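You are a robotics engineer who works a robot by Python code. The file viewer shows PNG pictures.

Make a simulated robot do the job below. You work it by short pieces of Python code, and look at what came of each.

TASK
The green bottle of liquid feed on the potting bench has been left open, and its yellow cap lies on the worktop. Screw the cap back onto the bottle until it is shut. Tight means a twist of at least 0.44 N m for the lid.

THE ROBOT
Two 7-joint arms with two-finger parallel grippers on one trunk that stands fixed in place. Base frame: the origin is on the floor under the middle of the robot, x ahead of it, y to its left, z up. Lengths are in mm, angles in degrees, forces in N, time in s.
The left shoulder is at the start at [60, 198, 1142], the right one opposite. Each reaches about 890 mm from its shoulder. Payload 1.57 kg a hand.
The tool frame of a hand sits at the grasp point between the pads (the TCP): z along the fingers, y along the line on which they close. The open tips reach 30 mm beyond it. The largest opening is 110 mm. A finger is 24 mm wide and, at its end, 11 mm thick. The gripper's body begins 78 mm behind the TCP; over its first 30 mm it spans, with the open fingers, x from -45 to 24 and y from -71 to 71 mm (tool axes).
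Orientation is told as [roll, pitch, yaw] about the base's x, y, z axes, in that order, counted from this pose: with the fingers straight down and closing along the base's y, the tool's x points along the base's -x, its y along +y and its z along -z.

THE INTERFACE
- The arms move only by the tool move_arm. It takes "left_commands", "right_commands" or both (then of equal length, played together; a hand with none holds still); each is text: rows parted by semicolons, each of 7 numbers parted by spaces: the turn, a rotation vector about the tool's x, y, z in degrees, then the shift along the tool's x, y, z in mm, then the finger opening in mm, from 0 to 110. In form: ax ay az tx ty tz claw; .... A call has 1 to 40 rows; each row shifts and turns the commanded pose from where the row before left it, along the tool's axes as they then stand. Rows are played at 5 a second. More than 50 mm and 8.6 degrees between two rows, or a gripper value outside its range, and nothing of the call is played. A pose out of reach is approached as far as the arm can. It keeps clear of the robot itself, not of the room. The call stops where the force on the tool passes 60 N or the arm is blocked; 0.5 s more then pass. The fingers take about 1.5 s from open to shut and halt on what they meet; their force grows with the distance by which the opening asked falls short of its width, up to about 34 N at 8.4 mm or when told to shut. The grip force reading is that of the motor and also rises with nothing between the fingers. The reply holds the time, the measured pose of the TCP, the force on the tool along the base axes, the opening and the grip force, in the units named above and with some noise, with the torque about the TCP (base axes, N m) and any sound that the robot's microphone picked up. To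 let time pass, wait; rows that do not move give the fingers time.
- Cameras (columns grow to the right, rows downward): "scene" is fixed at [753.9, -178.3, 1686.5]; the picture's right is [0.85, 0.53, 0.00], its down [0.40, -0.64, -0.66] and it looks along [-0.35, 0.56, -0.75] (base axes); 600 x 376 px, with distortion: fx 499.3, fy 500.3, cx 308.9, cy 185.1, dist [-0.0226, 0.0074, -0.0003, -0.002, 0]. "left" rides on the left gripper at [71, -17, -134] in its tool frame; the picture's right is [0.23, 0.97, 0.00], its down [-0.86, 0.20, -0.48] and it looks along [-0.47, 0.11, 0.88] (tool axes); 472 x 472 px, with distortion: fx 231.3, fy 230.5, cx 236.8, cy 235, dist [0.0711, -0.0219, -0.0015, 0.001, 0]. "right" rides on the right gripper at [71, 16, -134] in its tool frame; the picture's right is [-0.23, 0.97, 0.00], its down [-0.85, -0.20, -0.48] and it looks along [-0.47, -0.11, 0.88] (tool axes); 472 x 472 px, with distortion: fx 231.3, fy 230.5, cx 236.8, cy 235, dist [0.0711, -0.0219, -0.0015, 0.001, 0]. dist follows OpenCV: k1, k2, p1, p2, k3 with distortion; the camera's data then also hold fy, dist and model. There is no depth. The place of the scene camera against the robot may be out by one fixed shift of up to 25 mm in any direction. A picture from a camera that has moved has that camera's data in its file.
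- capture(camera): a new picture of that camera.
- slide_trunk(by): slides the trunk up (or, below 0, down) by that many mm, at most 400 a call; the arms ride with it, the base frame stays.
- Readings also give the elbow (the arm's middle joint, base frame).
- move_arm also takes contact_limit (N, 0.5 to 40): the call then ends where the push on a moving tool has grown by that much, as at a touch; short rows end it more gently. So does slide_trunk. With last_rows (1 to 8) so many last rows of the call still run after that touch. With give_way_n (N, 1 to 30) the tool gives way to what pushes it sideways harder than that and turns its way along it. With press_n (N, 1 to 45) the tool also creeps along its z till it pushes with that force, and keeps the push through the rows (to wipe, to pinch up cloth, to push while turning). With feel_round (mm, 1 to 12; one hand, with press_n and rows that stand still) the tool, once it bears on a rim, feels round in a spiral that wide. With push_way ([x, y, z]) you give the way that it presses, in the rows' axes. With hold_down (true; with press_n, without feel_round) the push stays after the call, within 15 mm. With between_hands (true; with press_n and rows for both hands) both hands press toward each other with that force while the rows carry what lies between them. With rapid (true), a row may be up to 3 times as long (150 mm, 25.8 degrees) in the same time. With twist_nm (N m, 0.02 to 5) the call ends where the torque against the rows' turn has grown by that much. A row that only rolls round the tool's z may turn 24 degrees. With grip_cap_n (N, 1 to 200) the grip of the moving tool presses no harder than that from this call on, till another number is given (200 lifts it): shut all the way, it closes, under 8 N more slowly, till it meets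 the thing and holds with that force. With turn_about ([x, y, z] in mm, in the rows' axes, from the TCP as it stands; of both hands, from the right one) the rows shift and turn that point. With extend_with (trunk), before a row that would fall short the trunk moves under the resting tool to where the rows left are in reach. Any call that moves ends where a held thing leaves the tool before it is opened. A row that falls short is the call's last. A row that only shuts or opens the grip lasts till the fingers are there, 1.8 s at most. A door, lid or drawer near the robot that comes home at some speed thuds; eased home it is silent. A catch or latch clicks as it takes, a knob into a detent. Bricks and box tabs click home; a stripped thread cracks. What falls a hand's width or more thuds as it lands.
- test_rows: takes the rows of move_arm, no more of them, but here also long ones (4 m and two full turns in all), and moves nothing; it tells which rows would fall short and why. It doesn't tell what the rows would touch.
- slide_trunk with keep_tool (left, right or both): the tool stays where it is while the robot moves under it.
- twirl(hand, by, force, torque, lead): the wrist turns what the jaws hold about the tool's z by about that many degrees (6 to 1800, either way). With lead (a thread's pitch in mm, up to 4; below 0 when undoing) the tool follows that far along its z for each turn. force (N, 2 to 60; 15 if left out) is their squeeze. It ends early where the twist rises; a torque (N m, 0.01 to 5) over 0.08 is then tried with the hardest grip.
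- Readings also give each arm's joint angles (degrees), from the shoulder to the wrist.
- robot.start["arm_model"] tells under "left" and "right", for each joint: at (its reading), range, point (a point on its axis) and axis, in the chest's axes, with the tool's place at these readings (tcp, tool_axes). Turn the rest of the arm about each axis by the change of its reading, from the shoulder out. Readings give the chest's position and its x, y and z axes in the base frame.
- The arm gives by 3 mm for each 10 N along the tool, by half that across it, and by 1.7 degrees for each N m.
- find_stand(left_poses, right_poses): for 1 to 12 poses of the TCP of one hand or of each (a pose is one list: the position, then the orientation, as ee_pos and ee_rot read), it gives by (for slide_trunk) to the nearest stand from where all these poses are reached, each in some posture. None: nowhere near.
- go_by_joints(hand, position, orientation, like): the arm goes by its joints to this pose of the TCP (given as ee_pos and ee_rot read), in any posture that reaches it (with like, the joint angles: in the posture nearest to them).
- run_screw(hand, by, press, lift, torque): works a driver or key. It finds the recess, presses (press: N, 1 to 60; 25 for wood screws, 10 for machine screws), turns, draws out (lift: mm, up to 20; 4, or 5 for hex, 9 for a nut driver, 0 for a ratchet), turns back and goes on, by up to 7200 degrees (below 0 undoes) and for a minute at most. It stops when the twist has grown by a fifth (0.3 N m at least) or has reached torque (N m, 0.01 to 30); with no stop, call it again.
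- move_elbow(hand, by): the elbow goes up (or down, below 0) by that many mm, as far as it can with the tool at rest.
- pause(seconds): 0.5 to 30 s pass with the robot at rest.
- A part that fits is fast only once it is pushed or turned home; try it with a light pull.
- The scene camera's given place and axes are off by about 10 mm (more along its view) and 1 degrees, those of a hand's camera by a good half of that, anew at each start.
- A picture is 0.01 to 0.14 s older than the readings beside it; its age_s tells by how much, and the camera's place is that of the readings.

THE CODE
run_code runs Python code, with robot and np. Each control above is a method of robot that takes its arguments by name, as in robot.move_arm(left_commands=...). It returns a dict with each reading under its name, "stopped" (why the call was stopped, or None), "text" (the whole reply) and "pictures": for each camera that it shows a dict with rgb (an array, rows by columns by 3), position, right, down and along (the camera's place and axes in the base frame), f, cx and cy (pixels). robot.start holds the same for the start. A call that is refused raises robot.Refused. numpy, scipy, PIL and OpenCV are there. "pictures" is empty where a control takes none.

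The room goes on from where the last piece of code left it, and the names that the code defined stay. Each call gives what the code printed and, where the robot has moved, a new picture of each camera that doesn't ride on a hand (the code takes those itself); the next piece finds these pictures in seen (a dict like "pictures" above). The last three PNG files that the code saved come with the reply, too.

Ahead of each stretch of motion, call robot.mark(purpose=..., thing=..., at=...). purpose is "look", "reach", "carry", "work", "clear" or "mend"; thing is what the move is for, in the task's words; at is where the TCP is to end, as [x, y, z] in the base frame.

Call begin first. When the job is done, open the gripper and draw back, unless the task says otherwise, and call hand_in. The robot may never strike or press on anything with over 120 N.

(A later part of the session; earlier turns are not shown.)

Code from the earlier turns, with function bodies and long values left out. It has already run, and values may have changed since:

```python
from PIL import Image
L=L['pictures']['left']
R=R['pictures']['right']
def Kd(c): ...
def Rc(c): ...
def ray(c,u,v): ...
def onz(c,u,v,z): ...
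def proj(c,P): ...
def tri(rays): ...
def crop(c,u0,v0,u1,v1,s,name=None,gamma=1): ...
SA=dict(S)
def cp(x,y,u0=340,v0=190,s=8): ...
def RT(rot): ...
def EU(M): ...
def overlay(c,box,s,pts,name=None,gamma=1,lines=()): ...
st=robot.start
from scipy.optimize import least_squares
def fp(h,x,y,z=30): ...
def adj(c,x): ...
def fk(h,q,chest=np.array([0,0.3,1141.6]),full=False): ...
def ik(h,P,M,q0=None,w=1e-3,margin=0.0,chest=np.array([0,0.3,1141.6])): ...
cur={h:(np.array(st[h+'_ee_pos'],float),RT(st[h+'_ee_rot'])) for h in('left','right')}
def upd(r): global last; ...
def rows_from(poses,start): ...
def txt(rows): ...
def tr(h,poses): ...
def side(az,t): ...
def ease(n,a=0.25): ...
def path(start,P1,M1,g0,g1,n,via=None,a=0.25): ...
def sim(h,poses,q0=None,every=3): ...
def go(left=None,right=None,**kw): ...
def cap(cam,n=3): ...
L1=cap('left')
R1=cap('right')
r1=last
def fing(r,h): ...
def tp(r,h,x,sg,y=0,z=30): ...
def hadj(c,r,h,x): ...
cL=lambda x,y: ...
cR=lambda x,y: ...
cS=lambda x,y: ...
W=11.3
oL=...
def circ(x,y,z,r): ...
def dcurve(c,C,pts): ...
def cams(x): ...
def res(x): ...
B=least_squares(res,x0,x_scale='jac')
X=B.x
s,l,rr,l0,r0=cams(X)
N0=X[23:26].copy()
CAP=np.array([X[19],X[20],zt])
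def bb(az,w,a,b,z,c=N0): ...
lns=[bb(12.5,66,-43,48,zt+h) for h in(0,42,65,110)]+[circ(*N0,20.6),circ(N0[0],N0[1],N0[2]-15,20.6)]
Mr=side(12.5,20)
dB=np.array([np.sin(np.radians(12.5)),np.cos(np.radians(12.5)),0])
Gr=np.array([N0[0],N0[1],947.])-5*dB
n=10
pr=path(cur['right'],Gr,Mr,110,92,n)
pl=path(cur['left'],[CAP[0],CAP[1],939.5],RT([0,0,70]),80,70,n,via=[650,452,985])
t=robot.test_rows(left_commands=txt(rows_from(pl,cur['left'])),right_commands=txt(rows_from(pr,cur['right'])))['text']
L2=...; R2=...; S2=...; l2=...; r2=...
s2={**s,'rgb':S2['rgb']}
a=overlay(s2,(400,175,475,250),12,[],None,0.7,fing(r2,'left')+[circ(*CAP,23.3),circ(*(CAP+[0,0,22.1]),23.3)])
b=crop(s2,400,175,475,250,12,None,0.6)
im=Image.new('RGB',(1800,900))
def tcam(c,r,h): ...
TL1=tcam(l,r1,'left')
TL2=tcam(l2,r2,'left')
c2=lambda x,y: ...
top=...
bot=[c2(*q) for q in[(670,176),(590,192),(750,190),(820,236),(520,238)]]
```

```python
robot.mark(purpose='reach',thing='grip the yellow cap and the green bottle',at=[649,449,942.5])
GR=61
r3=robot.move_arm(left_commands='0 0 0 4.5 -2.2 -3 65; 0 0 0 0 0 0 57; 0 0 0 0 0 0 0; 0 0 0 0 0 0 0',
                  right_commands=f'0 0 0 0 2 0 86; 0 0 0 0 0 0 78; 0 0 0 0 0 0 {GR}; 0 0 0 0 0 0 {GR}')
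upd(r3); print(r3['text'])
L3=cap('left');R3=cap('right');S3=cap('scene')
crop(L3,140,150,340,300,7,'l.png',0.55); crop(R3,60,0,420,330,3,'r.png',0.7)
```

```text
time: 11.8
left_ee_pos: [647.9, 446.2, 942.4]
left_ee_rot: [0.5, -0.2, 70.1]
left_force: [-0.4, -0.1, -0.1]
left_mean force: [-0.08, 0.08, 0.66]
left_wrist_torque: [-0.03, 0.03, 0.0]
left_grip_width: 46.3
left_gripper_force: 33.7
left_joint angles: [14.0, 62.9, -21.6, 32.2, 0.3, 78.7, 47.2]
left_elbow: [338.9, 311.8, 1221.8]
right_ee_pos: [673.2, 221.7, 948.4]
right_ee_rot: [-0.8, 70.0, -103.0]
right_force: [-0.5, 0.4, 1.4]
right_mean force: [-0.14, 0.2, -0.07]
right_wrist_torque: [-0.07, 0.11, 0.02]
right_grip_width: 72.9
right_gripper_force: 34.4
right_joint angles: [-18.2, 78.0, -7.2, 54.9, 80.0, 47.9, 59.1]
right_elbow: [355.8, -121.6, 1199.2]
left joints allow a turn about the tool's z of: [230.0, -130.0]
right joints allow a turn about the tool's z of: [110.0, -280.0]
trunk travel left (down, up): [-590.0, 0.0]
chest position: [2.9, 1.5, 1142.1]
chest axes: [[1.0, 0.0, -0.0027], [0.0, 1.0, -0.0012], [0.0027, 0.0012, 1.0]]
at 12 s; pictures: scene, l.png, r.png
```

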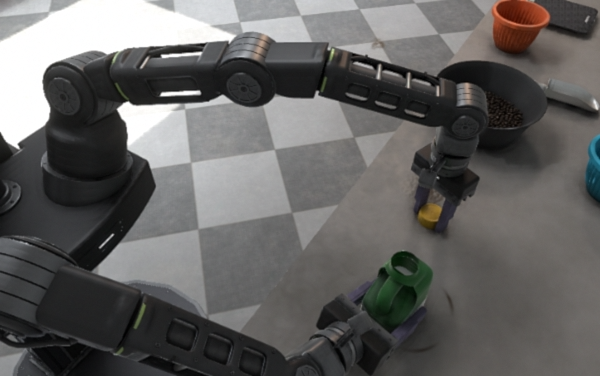

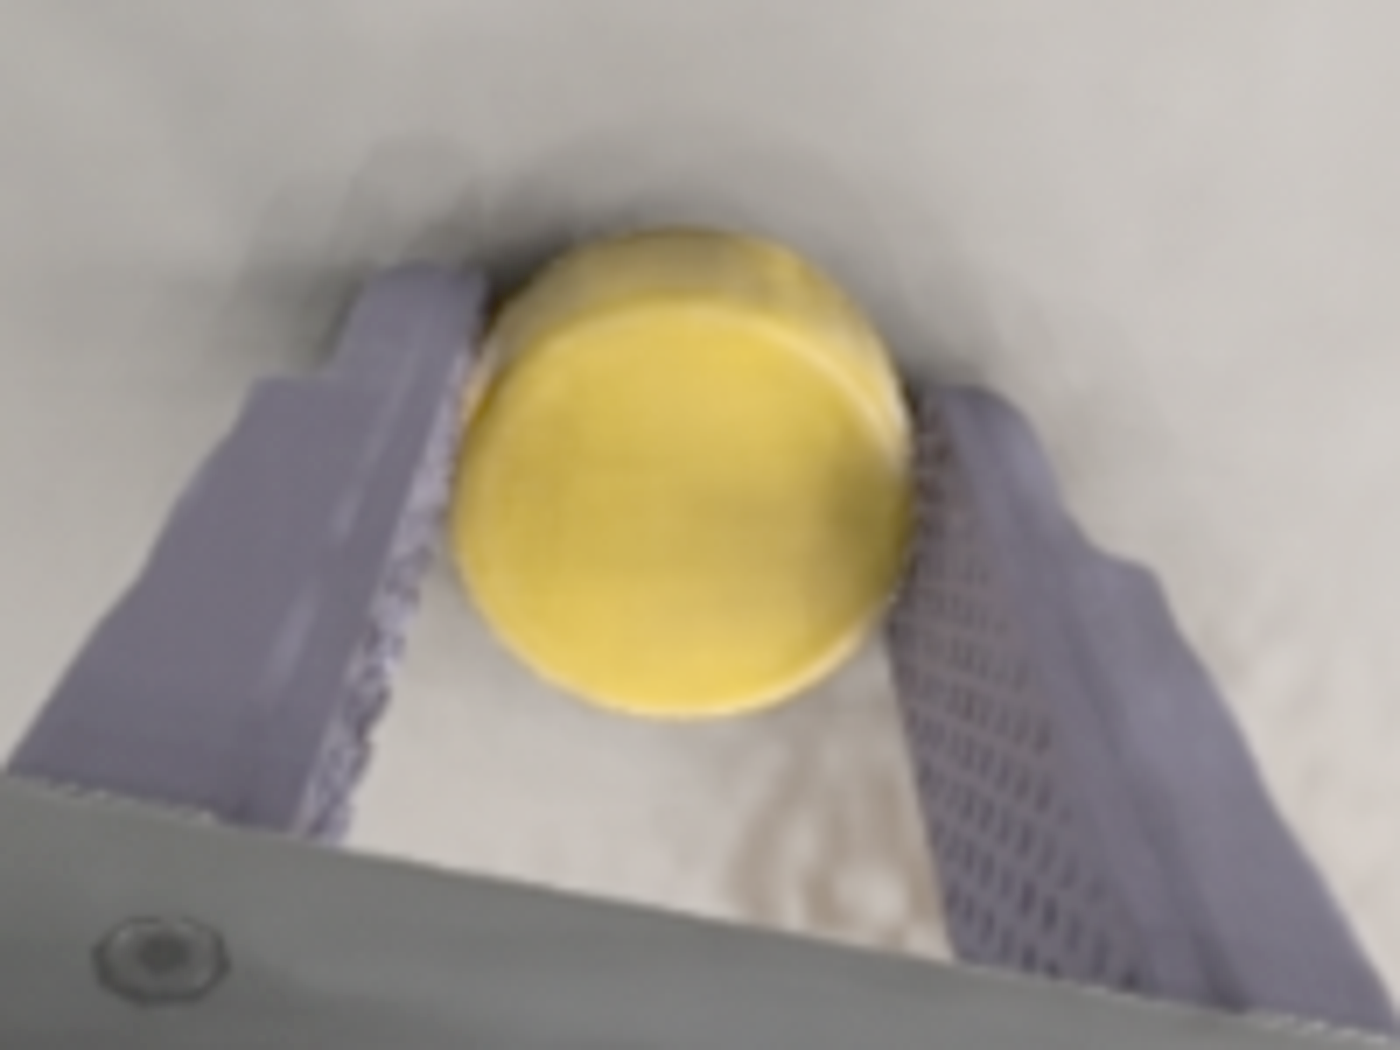

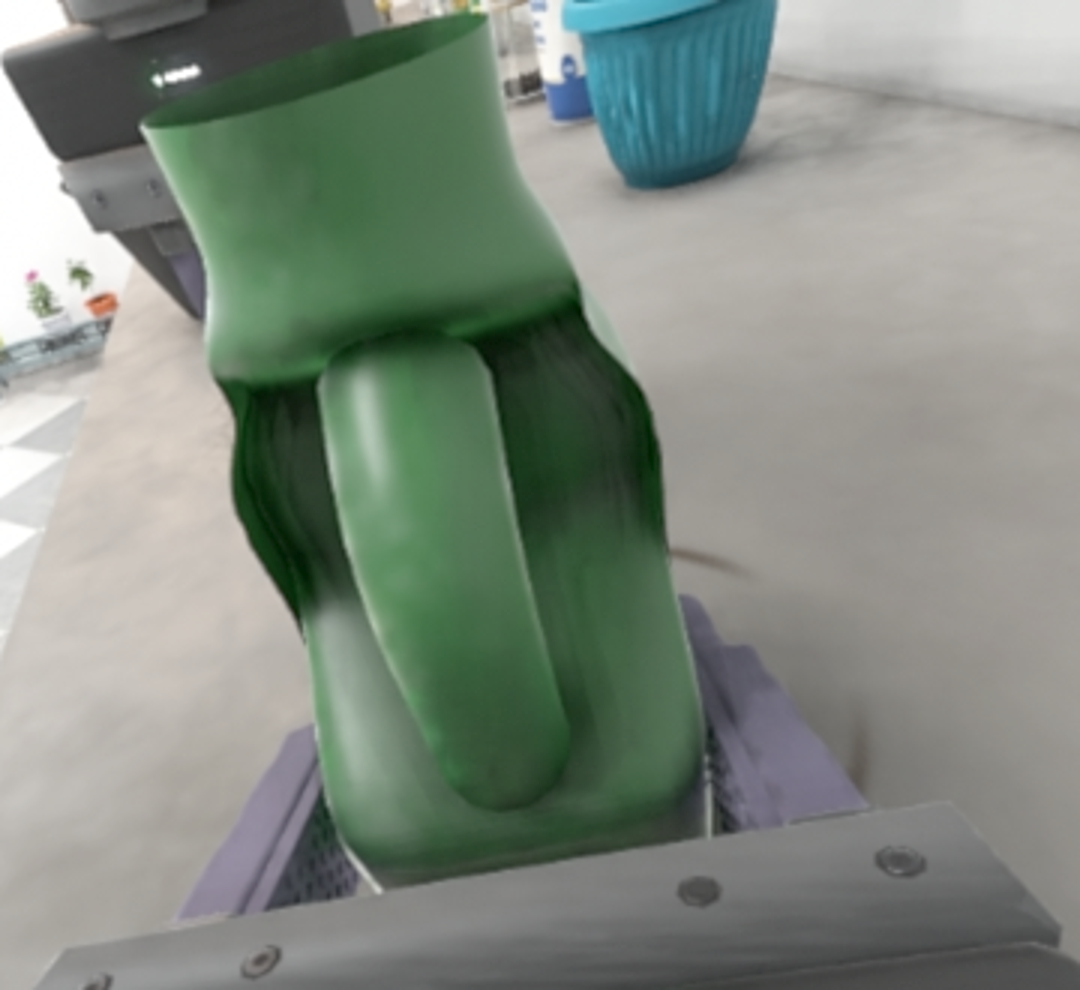

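```python
CT={'left':np.array([71,-17,-134.]),'right':np.array([71,16,-134.])}
NOM={h:tcam(c,st,h) for h,c in(('left',L),('right',R))}
for h in NOM: print(h,NOM[h]['position'],NOM[h]['right'],NOM[h]['along'])
for h in('left','right'):
    ps=[robot.capture(camera=h)['pictures'][h] for i in range(6)]
    print(h,np.array([p['position'] for p in ps]).round(1),np.array([p['along'] for p in ps]).round(4))
x=robot.capture(camera='left'); print(x.keys())
```

```text
left [  71.02956244  -16.87605579 -136.2       ] [0.22620023 0.97409628 0.        ] [-0.46638971  0.10828616  0.878     ]
right [  69.83007909   17.46479952 -134.77526046] [-0.22730315  0.97389763 -0.00220634] [-0.46533619 -0.10656651  0.87871701]
left [[ 640.9  373.4 1076.5]
 [ 640.9  373.4 1076.5]
 [ 640.9  373.4 1076.5]
 [ 640.9  373.4 1076.5]
 [ 640.9  373.4 1076.5]
 [ 640.9  373.4 1076.5]] [[ 0.0482  0.479  -0.8765]
 [ 0.0482  0.479  -0.8765]
 [ 0.0482  0.479  -0.8765]
 [ 0.0482  0.479  -0.8765]
 [ 0.0482  0.479  -0.8765]
 [ 0.0482  0.479  -0.8765]]
right [[ 668.1  119.3 1062.6]
 [ 668.1  119.3 1062.6]
 [ 668.1  119.3 1062.6]
 [ 668.1  119.3 1062.6]
 [ 668.1  119.3 1062.6]
 [ 668.1  119.3 1062.6]] [[ 0.0292  0.6743 -0.7379]
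 [ 0.0292  0.6743 -0.7379]
 [ 0.0292  0.6743 -0.7379]
 [ 0.0292  0.6743 -0.7379]
 [ 0.0292  0.6743 -0.7379]
 [ 0.0292  0.6743 -0.7379]]
dict_keys(['stopped', 'text', 'taken', 'pictures'])
at 12 s; pictures: none, as the robot has not moved
```

```python
def nomaxes(h):
    sg=1 if h=='left' else -1
    rt=np.array([sg*0.2270,0.9739,0]); al=np.array([-0.4665,sg*0.1087,0.8778]); rt/=np.linalg.norm(rt); al-=rt*(al@rt); al/=np.linalg.norm(al)
    return np.array([rt,np.cross(al,rt),al]).T
def campose(c,h):
    M=Rc(c)@nomaxes(h).T; return np.array(c['position'])-M@CT[h],M
for c,h in((L,'left'),(L1,'left'),(L2,'left'),(L3,'left'),(R,'right'),(R1,'right'),(R2,'right'),(R3,'right')):
    P,M=campose(c,h); print(h,P.round(1),EU(M).round(2))
cur['left']=(np.array([649.2,446.2,942.]),RT([0.2,0,70.1])); cur['right']=campose(R3,'right')
Rhome=(cur['right'][0].copy(),cur['right'][1].copy())
n=18; DX=np.array([-84.,0,0])
e=ease(n-4,0.35); pr=[(Rhome[0]+[0,0,2.5],Rhome[1],GR)]+[(Rhome[0]+DX*k+[0,0,5],Rhome[1],GR) for k in e]+[(Rhome[0]+DX+[0,0,z],Rhome[1],GR) for z in(2.5,0.5,-0.3)]
pl=path(cur['left'],[552,252,1112],RT([0,0,148]),0,0,n,via=[585,415,1105])
sim('left',pl)
t=robot.test_rows(left_commands=txt(rows_from(pl,cur['left'])),right_commands=txt(rows_from(pr,cur['right'])))['text']; print(t)
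if t.startswith('every'):
    robot.mark(purpose='carry',thing='yellow cap to the neck; green bottle into reach',at=[552,252,1112])
    r4=go(pl,pr)
    L4=cap('left');R4=cap('right');S4=cap('scene')
    print(campose(L4,'left')[0],EU(campose(L4,'left')[1]),campose(R4,'right')[0])
    crop(L4,140,80,340,290,6,'l.png',0.6); crop(R4,0,0,472,330,3,'r.png',0.7)
```

```text
left [ 282.1  366.5 1186.4] [-0.    0.02  0.05]
left [ 619.7  444.7 1000.2] [-1.500e-01  1.000e-02  6.978e+01]
left [648.5 453.6 939.2] [-4.00e-02  7.00e-02  7.01e+01]
left [647.8 446.5 942.7] [ 5.700e-01 -2.000e-02  7.012e+01]
right [ 391.7   21.6 1187.2] [ 0.05 -0.13 -0.02]
right [642.4 101.1 994.7] [  -0.57   70.28 -101.58]
right [670.8 222.  949.2] [  -0.68   70.19 -102.89]
right [673.2 222.2 950.2] [  -0.97   70.   -103.03]
0 [648. 446. 945.] [ 15.  65. -21.  28.   1.  81.  48.] 0.0 0.0 elbow [ 339.  315. 1208.]
3 [633. 436. 982.] [ 10.  55. -24.  41.   1.  78.  58.] 0.0 0.0 elbow [ 324.  306. 1261.]
6 [ 608.  408. 1037.] [  1.  44. -28.  55.   1.  77.  76.] 0.0 0.0 elbow [ 296.  287. 1321.]
9 [ 586.  367. 1078.] [ -9.  37. -33.  65.  -0.  77.  97.] 0.0 0.0 elbow [ 267.  266. 1362.]
12 [ 567.  313. 1103.] [-20.  31. -37.  73.  -2.  76. 120.] 0.0 0.0 elbow [ 240.  244. 1390.]
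15 [ 554.  263. 1111.] [-28.  29. -39.  79.  -2.  75. 139.] 0.0 0.0 elbow [ 223.  226. 1404.]
17 [ 552.  252. 1112.] [-30.  29. -39.  80.  -2.  75. 143.] 0.0 0.0 elbow [ 220.  223. 1406.]
every row is in reach
time: 16.3
left_ee_pos: [554.5, 252.5, 1111.6]
left_ee_rot: [-0.2, -0.1, 147.9]
left_force: [-0.4, 0.2, 0.0]
left_wrist_torque: [-0.02, -0.01, -0.02]
left_grip_width: 45.9
left_gripper_force: 32.3
left_joint angles: [-30.6, 28.4, -39.6, 80.6, -2.5, 74.9, 143.4]
left_elbow: [219.4, 221.6, 1412.1]
right_ee_pos: [587.8, 221.3, 946.6]
right_ee_rot: [-0.6, 70.0, -103.0]
right_force: [0.7, 1.8, 2.4]
right_wrist_torque: [-0.05, 0.14, 0.01]
right_grip_width: 72.9
right_gripper_force: 34.2
right_joint angles: [-16.4, 65.2, 0.7, 83.6, 91.2, 40.5, 36.9]
right_elbow: [345.3, -154.4, 1261.8]
left joints allow a turn about the tool's z of: [330.0, -50.0]
right joints allow a turn about the tool's z of: [130.0, -210.0]
trunk travel left (down, up): [-590.0, 0.0]
chest position: [2.3, 0.9, 1142.2]
chest axes: [[1.0, 0.0, -0.0022], [0.0, 1.0, -0.0007], [0.0022, 0.0007, 1.0]]
[ 552.75306256  251.43944452 1111.68943911] [-6.62827466e-02 -8.78468940e-02  1.47841478e+02] [589.07169017 219.78414573 949.09999414]
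at 16 s; pictures: scene, l.png, r.png
```

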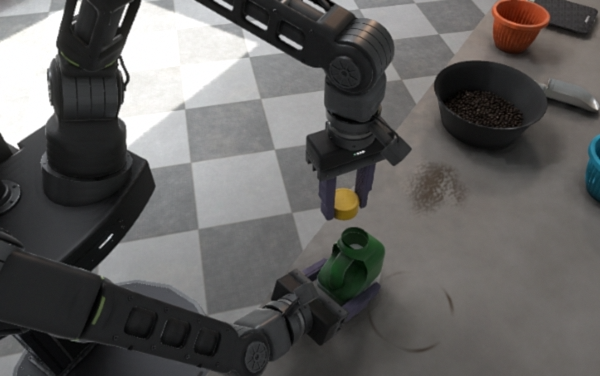

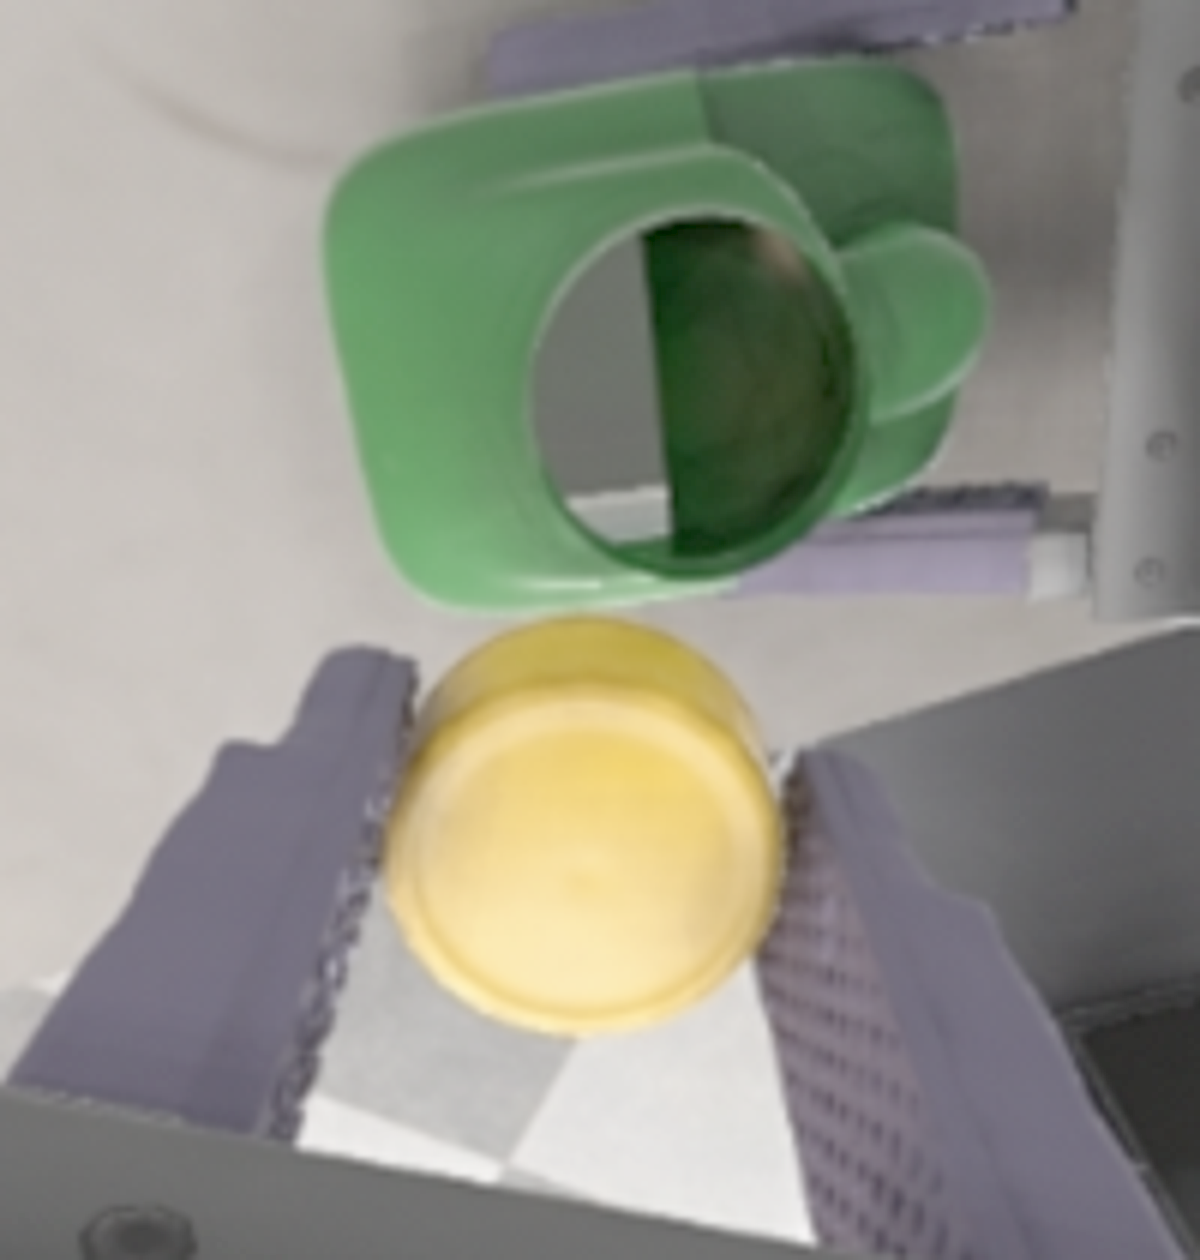

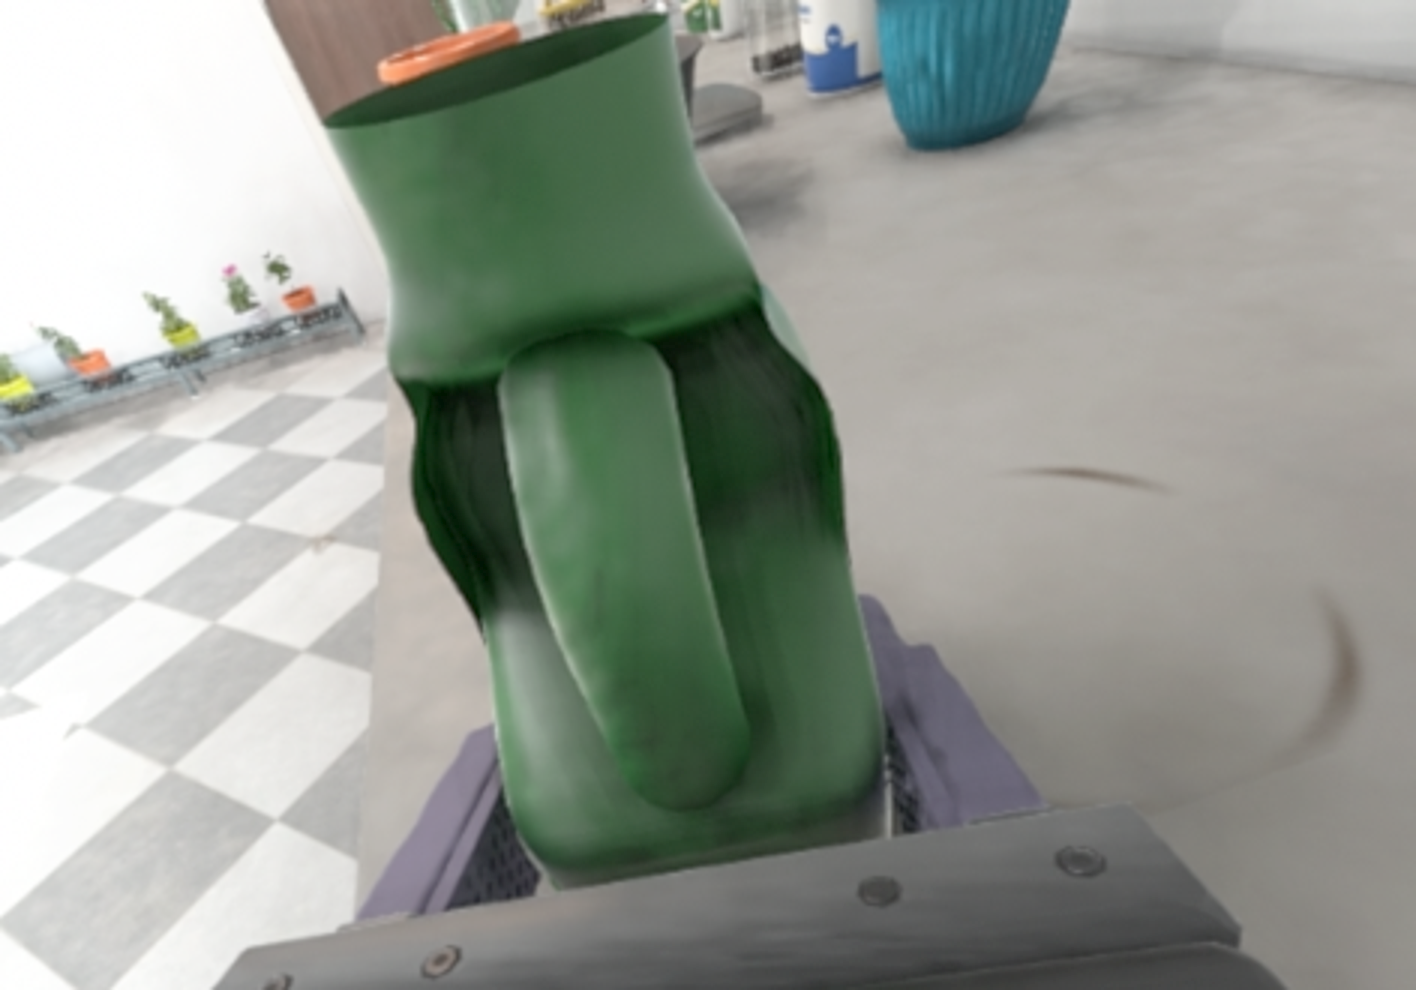

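```python
def toolcam(c,h,x):
    A=nomaxes(h); d=dict(c); d['position']=CT[h].copy(); d['right'],d['down'],d['along']=A.T
    return adj(d,x)
def tobase(tc,P,M):
    d=dict(tc); d['position']=P+M@tc['position']
    for k in('right','down','along'): d[k]=M@tc[k]
    return d
c4=lambda x,y:cp(x,y,140,80,6)
TL=toolcam(L4,'left',X[6:12]); P4,M4=campose(L4,'left')
neck4=[c4(*q) for q in[(700,208),(620,228),(560,285),(530,380),(545,470),(590,540),(690,578),(780,555),(840,490),(865,390),(850,300),(790,232)]]
top4=[c4(*q) for q in[(585,1037),(480,1005),(410,935),(385,850),(420,755),(490,705),(585,683),(680,705),(750,760),(783,850),(760,935),(690,1007)]]
bot4=[c4(*q) for q in[(590,614),(510,632),(450,680),(670,635),(735,690)]]
print('tips',[onz(TL,*c4(*q),30).round(1) for q in((416,662),(805,750))])
for rc in(22.8,23.1,23.4):
    o=least_squares(lambda x:np.r_[dcurve(TL,circ(x[0],x[1],x[2]-x[3],rc),top4),dcurve(TL,circ(x[0],x[1],x[2],rc),bot4)],[0,0,33,22]); print('cap',rc,o.x.round(2),o.fun.round(1))
    if rc==23.1: ct=o.x
for rn in(20,20.3,20.6,21):
    o=least_squares(lambda x:dcurve(TL,circ(x[0],x[1],x[2],rn),neck4),[42,0,50]); print('neck',rn,o.x.round(2),(P4+M4@o.x).round(1),o.fun.round(1))
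    if rn==20.6: nt=o.x
s4={**s,'rgb':S4['rgb']}
Cb=P4+M4@ct[:3]; Nb=P4+M4@nt
a=overlay(s4,(315,175,385,260),12,[],None,0.7,[circ(*Cb,23.1),circ(*(Cb+[0,0,ct[3]]),23.1),circ(*Nb,20.6)]+fing(r4,'left'))
b=overlay(TL,(190,100,300,260),6,[],None,0.7,[circ(*ct[:3],23.1),circ(ct[0],ct[1],ct[2]-ct[3],23.1),circ(*nt,20.6)])
im=Image.new('RGB',(1500,1020)); im.paste(a,(0,0)); im.paste(b,(840,0)); im.save('b.png')
TR=toolcam(R4,'right',X[12:18]); rr4=tobase(TR,*campose(R4,'right'))
overlay(rr4,(80,0,260,110),8,[],'r.png',0.7,[circ(*Nb,20.6)])
```

```text
tips [array([ 10.2, -22.3,  30. ]), array([ 9.8, 26.1, 30. ])]
cap 22.8 [-4.24  1.62 37.55 23.97] [-0.5  0.3  0.4 -0.5 -0.7  0.2  0.2  0.3 -0.  -0.   0.4 -0.  -0.3  0.2
  0.7 -0.1 -0.4]
cap 23.1 [-5.18  1.85 39.75 24.29] [-0.5  0.3  0.4 -0.5 -0.7  0.2  0.2  0.3 -0.  -0.   0.4 -0.  -0.3  0.2
  0.7 -0.1 -0.4]
cap 23.4 [-6.12  2.08 41.95 24.6 ] [-0.5  0.3  0.4 -0.5 -0.7  0.2  0.2  0.3 -0.  -0.   0.4 -0.  -0.3  0.2
  0.7 -0.1 -0.4]
neck 20 [43.38  4.21 43.81] [ 587.2  224.9 1067.8] [ 0.  -0.6 -0.5  0.4  0.9  0.1 -0.3 -0.8 -0.2  0.8  0.2  0.1]
neck 20.3 [43.03  4.51 46.41] [ 586.8  224.8 1065.2] [ 0.  -0.6 -0.5  0.4  0.9  0.1 -0.3 -0.8 -0.2  0.8  0.2  0.1]
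neck 20.6 [42.67  4.8  49.01] [ 586.3  224.7 1062.6] [ 0.  -0.6 -0.5  0.4  0.9  0.1 -0.3 -0.8 -0.2  0.8  0.2  0.1]
neck 21 [42.2   5.2  52.48] [ 585.7  224.7 1059.1] [ 0.  -0.6 -0.5  0.4  0.9  0.1 -0.3 -0.8 -0.2  0.8  0.2  0.1]
at 16 s; pictures: b.png, r.png
```

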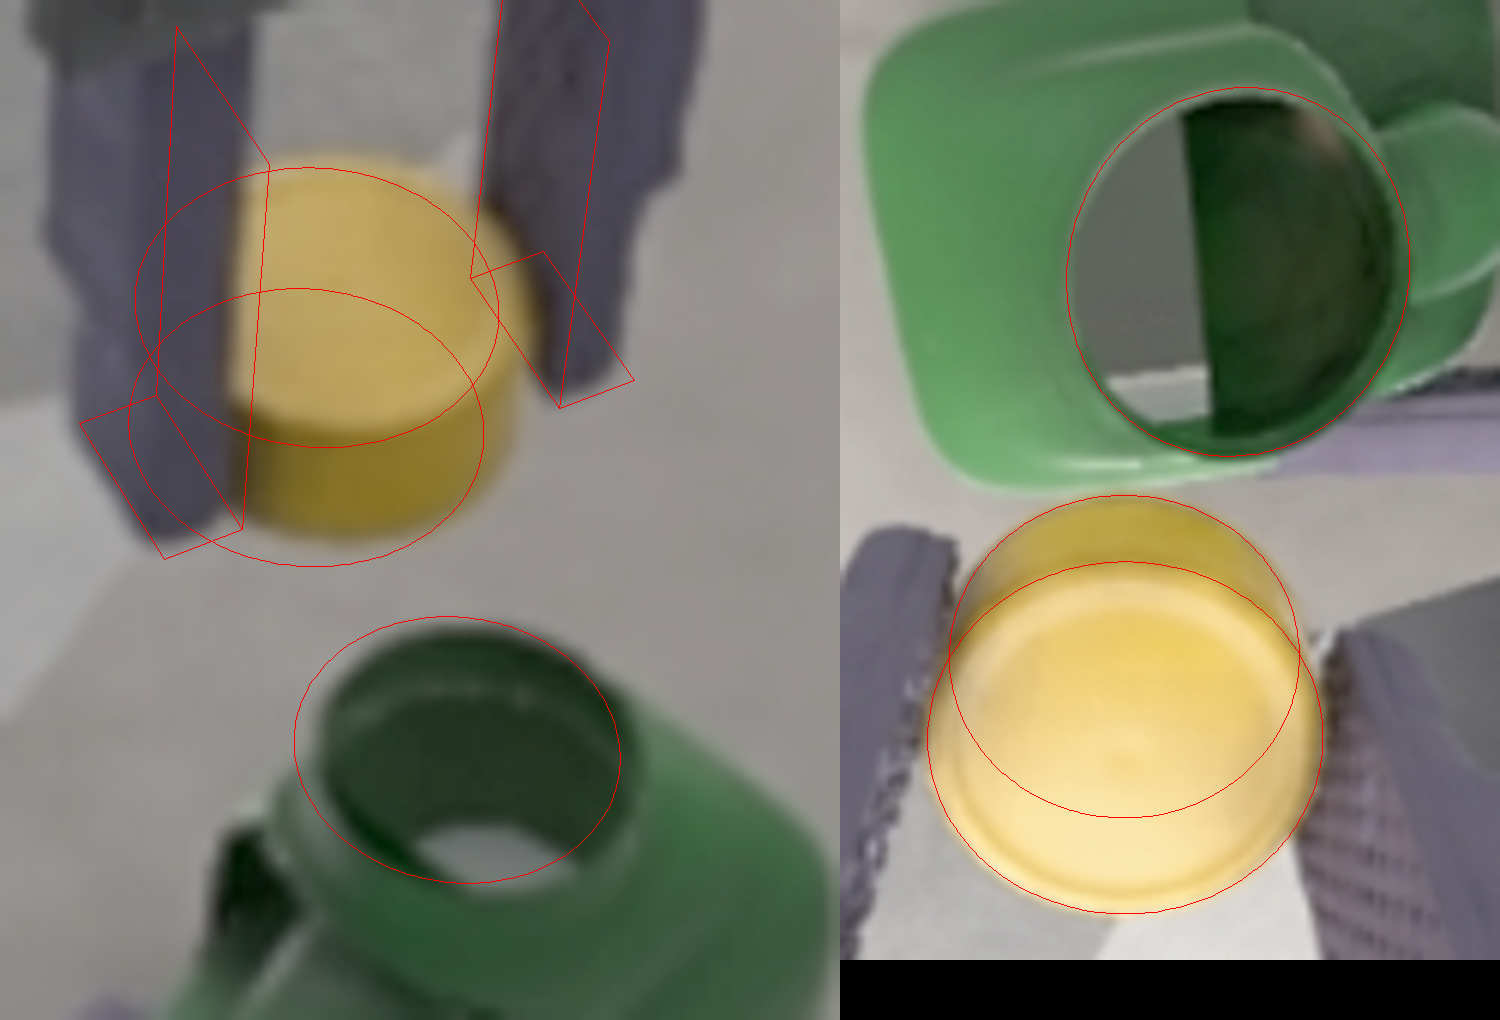

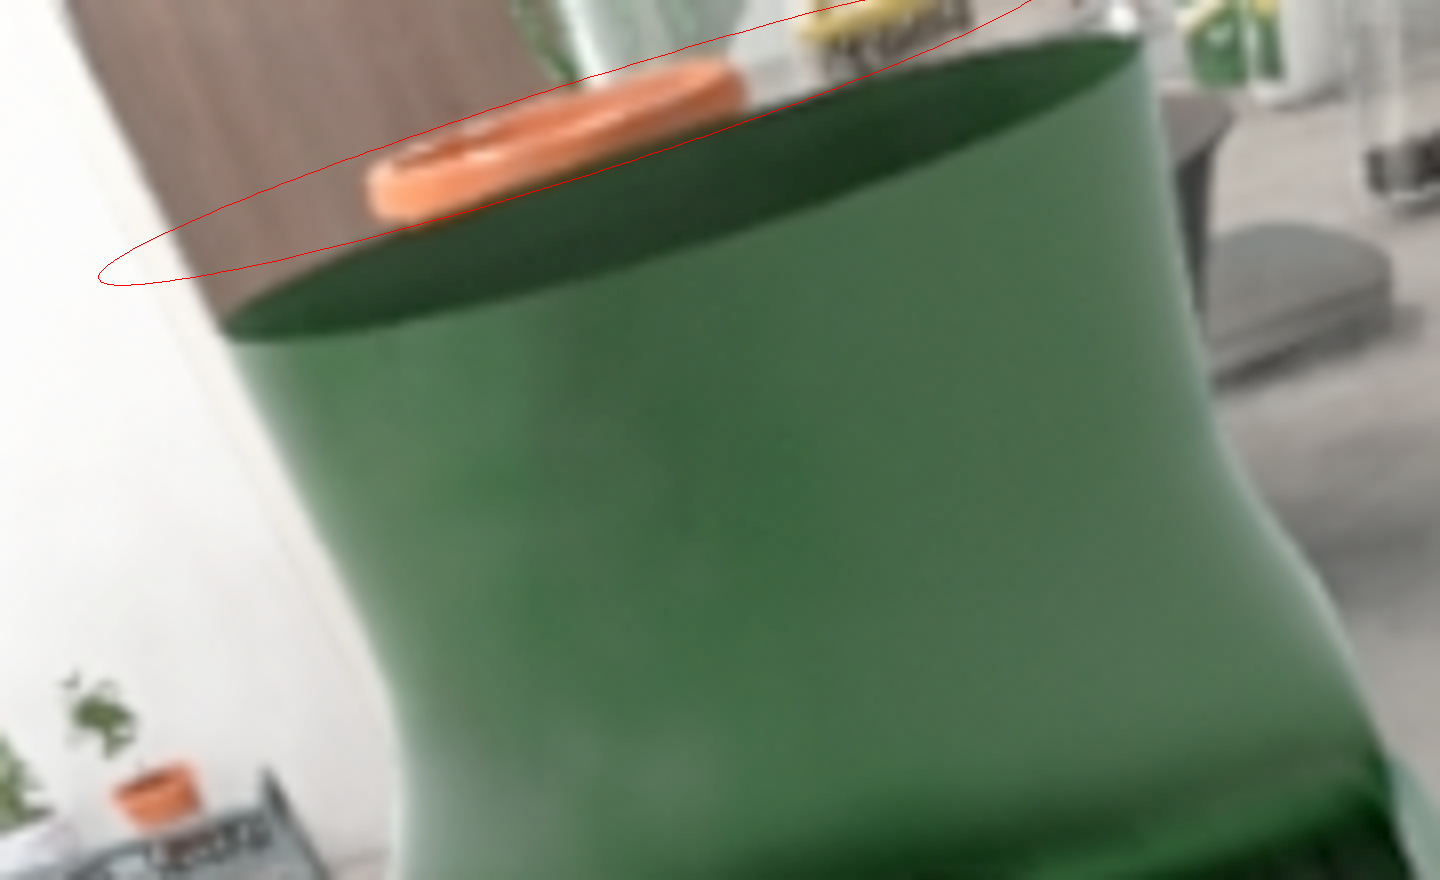

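```python
crop(s4,315,175,385,260,14,'b.png',0.7)
crop(L4,190,170,300,260,12,'l.png',0.8)
```

```text
at 16 s; pictures: b.png, l.png
```

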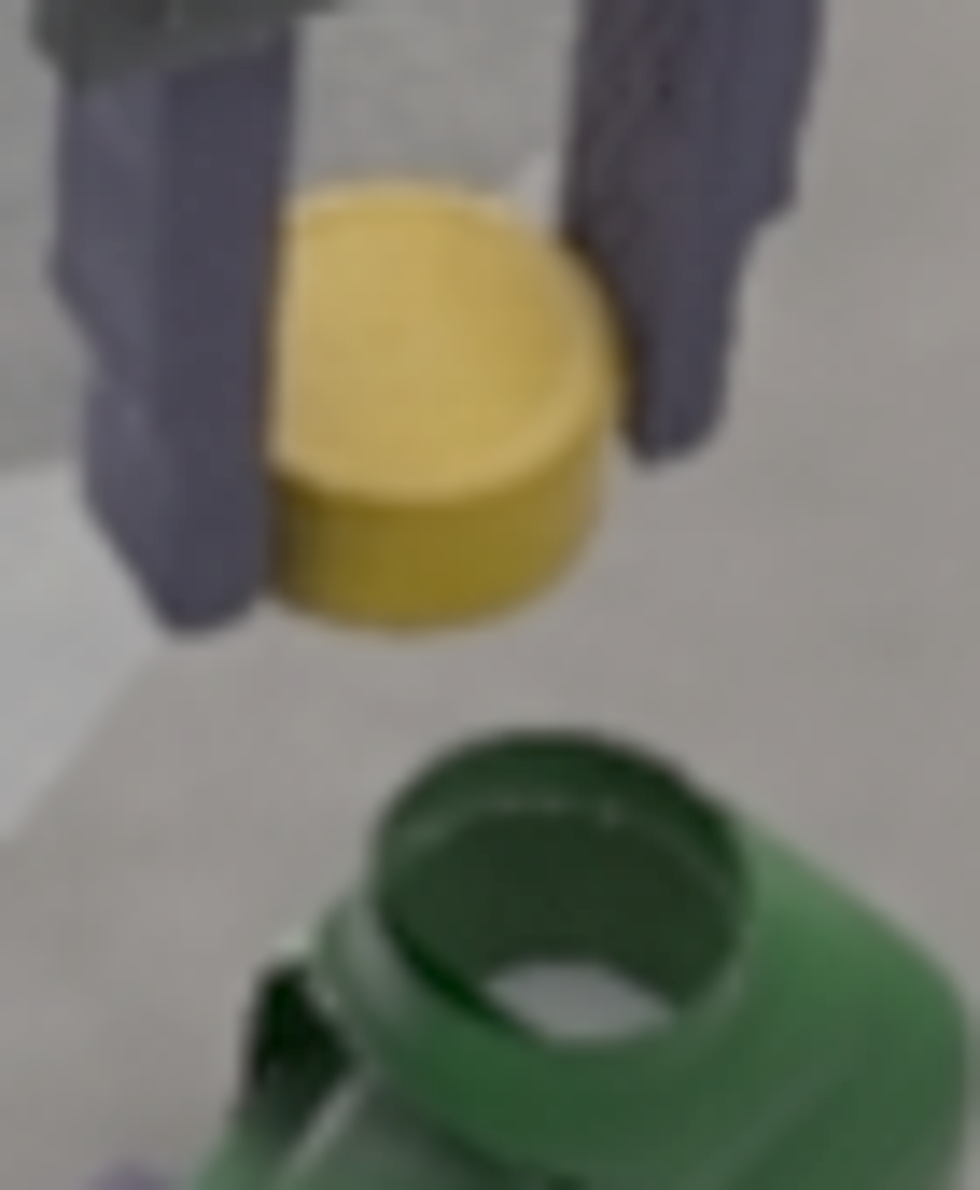

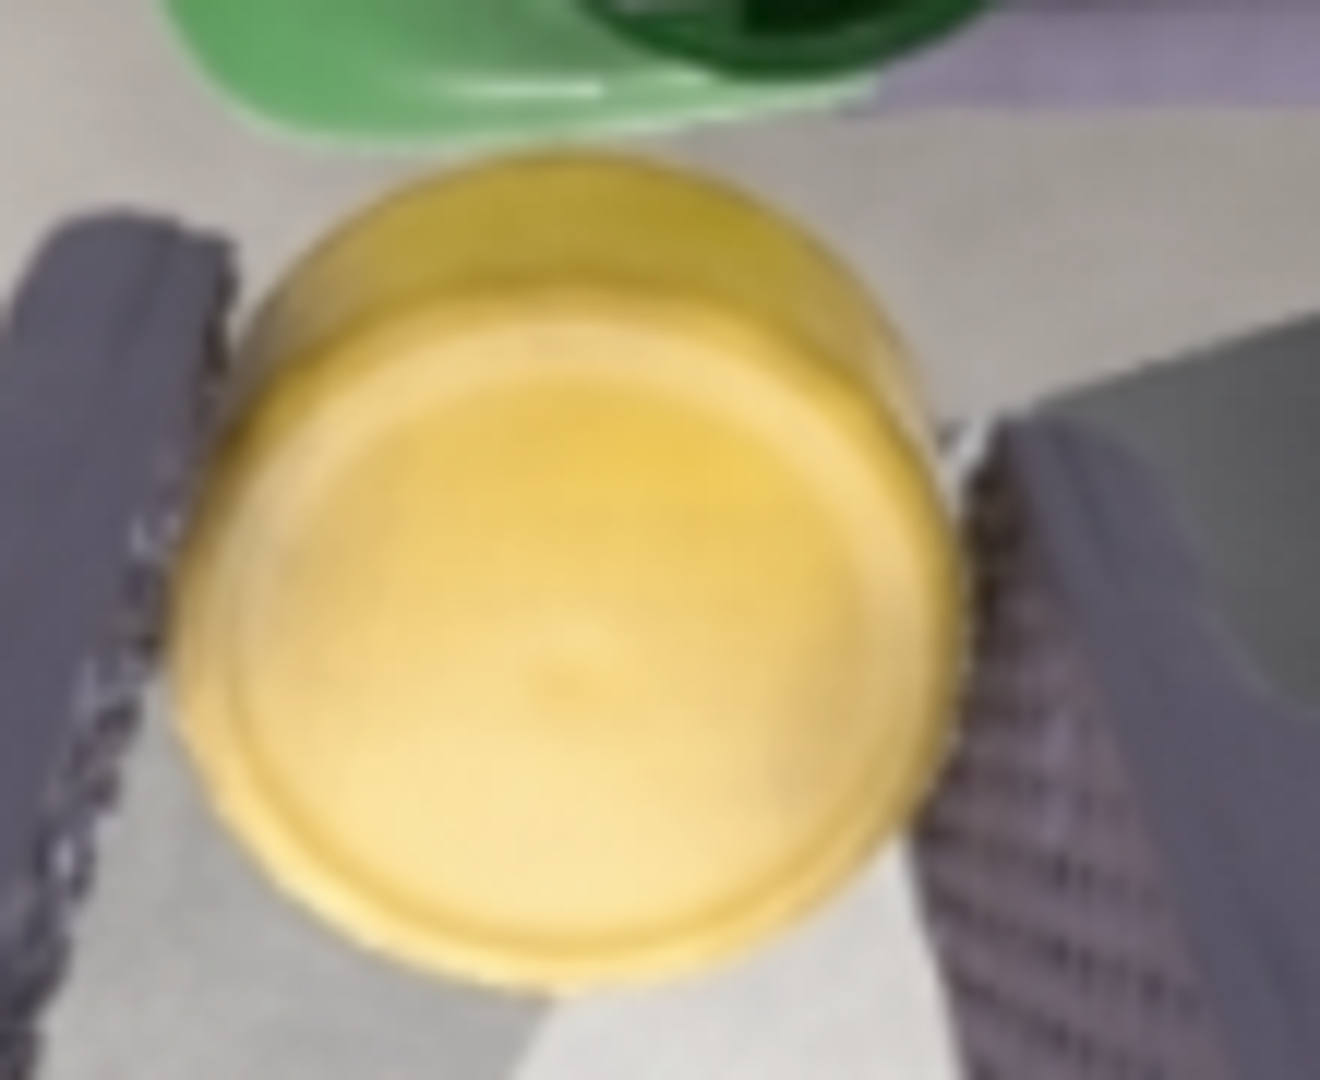

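```python
s4p=lambda x,y:cp(x,y,315,175,14)
ctS=[s4p(*q) for q in[(400,178),(300,200),(500,197),(590,280),(620,370),(560,455),(490,490),(410,502),(320,485)]]
cbS=[s4p(*q) for q in[(400,632),(300,610),(500,612),(575,555)]]
nS4=[s4p(*q) for q in[(540,730),(450,750),(385,820),(372,890),(420,975),(500,1030),(590,1050),(690,1015),(745,920),(740,850),(700,790),(630,745)]]
r8=lambda x,y:cp(x,y,80,0,8)
nR4=[r8(*q) for q in[(222,328),(300,272),(500,195),(750,112),(950,55),(1090,32),(1143,42),(1060,100),(850,190),(600,268),(400,325),(280,343)]]
PR4,MR4=campose(R4,'right')
def res2(y):
    x=y[:29]; o=list(res(x)); cx,cy,cz,rt,rb,h,nx,ny,nz,w=y[29:39]; dl=y[39:42]; dr=y[42:45]
    sc=adj(SA,x[:6]); tl=toolcam(L4,'left',x[6:12]); P=P4+dl; lb=tobase(tl,P,M4); rb_=tobase(toolcam(R4,'right',x[12:18]),PR4+dr,MR4)
    T=lambda C:np.array(C)@M4.T+P
    Ct=T(circ(cx,cy,cz-h,rt));Cb_=T(circ(cx,cy,cz,rb)); Cn=circ(nx,ny,nz,x[26])
    for c,C,p in((lb,Ct,top4),(lb,Cb_,bot4),(sc,Ct,ctS),(sc,Cb_,cbS),(lb,Cn,neck4),(sc,Cn,nS4),(rb_,Cn,nR4)): o+=list(np.array(dcurve(c,C,p))/0.6)
    for c,Pt,q in[(lb,(W,-w,30),c4(416,662)),(lb,(W,w,30),c4(805,750)),(sc,(W,w+8,30),s4p(175,638)),(sc,(W,w,30),s4p(255,610)),(sc,(-W,w+8,30),s4p(88,500)),(sc,(W,-w,30),s4p(645,470)),(sc,(W,-w-8,30),s4p(715,440))]:
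        o+=list((proj(c,T(Pt))[0]-np.array(q))/0.8)
    for P_,q in[((W,-35.3,30),(372,258)),((-W,-35.3,30),(343,462)),((W,35.3,30),(1028,412)),((-W,35.3,30),(975,592))]: o+=list((proj(tl,P_)[0]-np.array(c2(*q)))/0.8)
    return np.r_[o,dl/1.5,dr/2,cy/0.5,(rb-23.1)/0.5,(cz-33.5)/2,(nz-x[25])/1.5]
y0=np.r_[X,-2,0,33.5,22.3,23,22,587,225,1061,23.5,np.zeros(6)]
B2=least_squares(res2,y0,x_scale='jac'); Y=B2.x; sd=np.sqrt(np.diag(np.linalg.inv(B2.jac.T@B2.jac)))
print(Y[:18].reshape(3,6).round(2),Y[18:29].round(1)); print(dict(zip('cx,cy,cz,rt,rb,h,nx,ny,nz,w'.split(','),zip(Y[29:39].round(1).tolist(),sd[29:39].round(1).tolist()))),Y[39:].round(1)); print(B2.fun[len(B.fun):].round(1))
nt=M4.T@(Y[35:38]-P4-Y[39:42]); ct=Y[29:32]; print('neck in tool',nt.round(1),'cap',ct.round(1),'shift',(nt-ct).round(1))
```

```text
[[10.83 -9.06 -6.66  0.63 -0.14  0.81]
 [-2.8  -0.24  3.57 -0.51 -0.92 -0.1 ]
 [ 5.28  1.66 -7.17 -0.13  0.13 -0.8 ]] [ 905.6  650.1  449.8   23.2   22.6  671.5  226.9 1061.3   20.7  477.5
   -1.5]
{'cx': (-1.6, 0.6), 'cy': (0.0, 0.2), 'cz': (32.3, 1.2), 'rt': (22.4, 0.2), 'rb': (22.7, 0.4), 'h': (22.2, 1.0), 'nx': (588.7, 0.5), 'ny': (225.7, 0.8), 'nz': (1061.2, 1.0), 'w': (24.5, 0.3)} [ 0.7  0.6 -0.1 -0.8 -0.9  1.5]
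[-0.6  0.8  0.8 -0.7 -1.2  0.2  0.2  0.3 -0.1 -0.1  0.7  0.2 -0.7  0.2
  1.4 -0.4 -0.3 -0.7 -0.5 -0.7  0.6 -0.4  0.4  0.4  0.  -0.2  0.1 -0.1
  0.4  0.5 -0.2  0.9  0.8 -0.5 -1.2  0.3  1.   1.9  0.8 -1.  -0.1 -0.1
 -0.2 -0.1 -0.8 -0.7 -1.1 -0.1  1.2  1.1  0.   0.  -0.1 -0.1 -0.1  0.2
 -0.8 -0.7  0.  -0.3  0.2 -0.4 -0.3 -1.1  0.3  0.3 -1.5 -0.3 -0.8 -0.6
  1.3  0.1  0.   0.4  0.8 -0.8  0.5 -0.4 -0.1  0.1 -0.2 -0.3 -0.1 -1.3
  0.8 -1.6 -1.8 -1.5  0.4  0.4 -0.  -0.4 -0.5  0.8  0.1 -0.7 -0.6 -0.1]
neck in tool [44.   3.5 50.3] cap [-1.6  0.  32.3] shift [45.5  3.5 18. ]
at 16 s; pictures: none, as the robot has not moved
```

```python
sh=nt-ct
lat=np.array([0.08,0.33,0.65,0.9,1,1]); dz=np.array([0,0.5,2.5,6,11,14.])
rows=[[0,0,0,sh[0]*a,sh[1]*a,b,0] for a,b in zip(np.diff(np.r_[0,lat]),np.diff(np.r_[0,dz]))]
print(robot.test_rows(left_commands=txt(rows+[[0,0,0,0,0,20,0]]))['text'])
tgt=P4+M4@np.array([sh[0],sh[1],14])
robot.mark(purpose='carry',thing='yellow cap onto the neck of the bottle',at=[float(v) for v in tgt.round(1)])
r5=robot.move_arm(left_commands=txt(rows)); upd(r5); print(r5['text'])
L5=cap('left',1);R5=cap('right',1);S5=cap('scene',1)
P5,M5=campose(L5,'left'); print(tgt,P5,EU(M5))
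crop(R5,80,0,260,110,8,'r.png',0.7); crop(S5,320,195,390,280,12,'b.png',0.7); crop(L5,170,130,320,280,8,'l.png',0.8)
```

```text
every row is in reach
time: 17.7
left_ee_pos: [587.1, 226.2, 1107.3]
left_ee_rot: [-0.1, 0.3, 147.9]
left_force: [-4.3, 3.0, 20.7]
left_wrist_torque: [-0.11, -0.01, 0.03]
left_grip_width: 45.9
left_gripper_force: 32.5
left_joint angles: [-28.1, 36.1, -37.4, 71.2, 1.0, 77.1, 144.4]
left_elbow: [251.0, 203.6, 1388.3]
right_ee_pos: [587.9, 221.4, 948.1]
right_ee_rot: [-2.0, 70.1, -104.2]
right_force: [3.4, 1.5, 2.2]
right_wrist_torque: [0.05, 0.37, 0.04]
right_grip_width: 72.9
right_gripper_force: 33.5
right_joint angles: [-16.3, 65.6, 0.5, 82.9, 90.7, 40.9, 37.9]
right_elbow: [345.9, -150.1, 1261.4]
left joints allow a turn about the tool's z of: [330.0, -40.0]
trunk travel left (down, up): [-590.0, 0.0]
chest position: [1.4, 0.5, 1143.6]
chest axes: [[1.0, 0.0003, -0.0007], [-0.0003, 1.0, -0.0005], [0.0007, 0.0005, 1.0]]
[ 589.40944877  224.25723243 1097.61560071] [ 587.74788168  223.54114375 1107.71023243] [ -0.19870595   0.35033138 147.93741097]
at 18 s; pictures: scene, r.png, b.png, l.png
```

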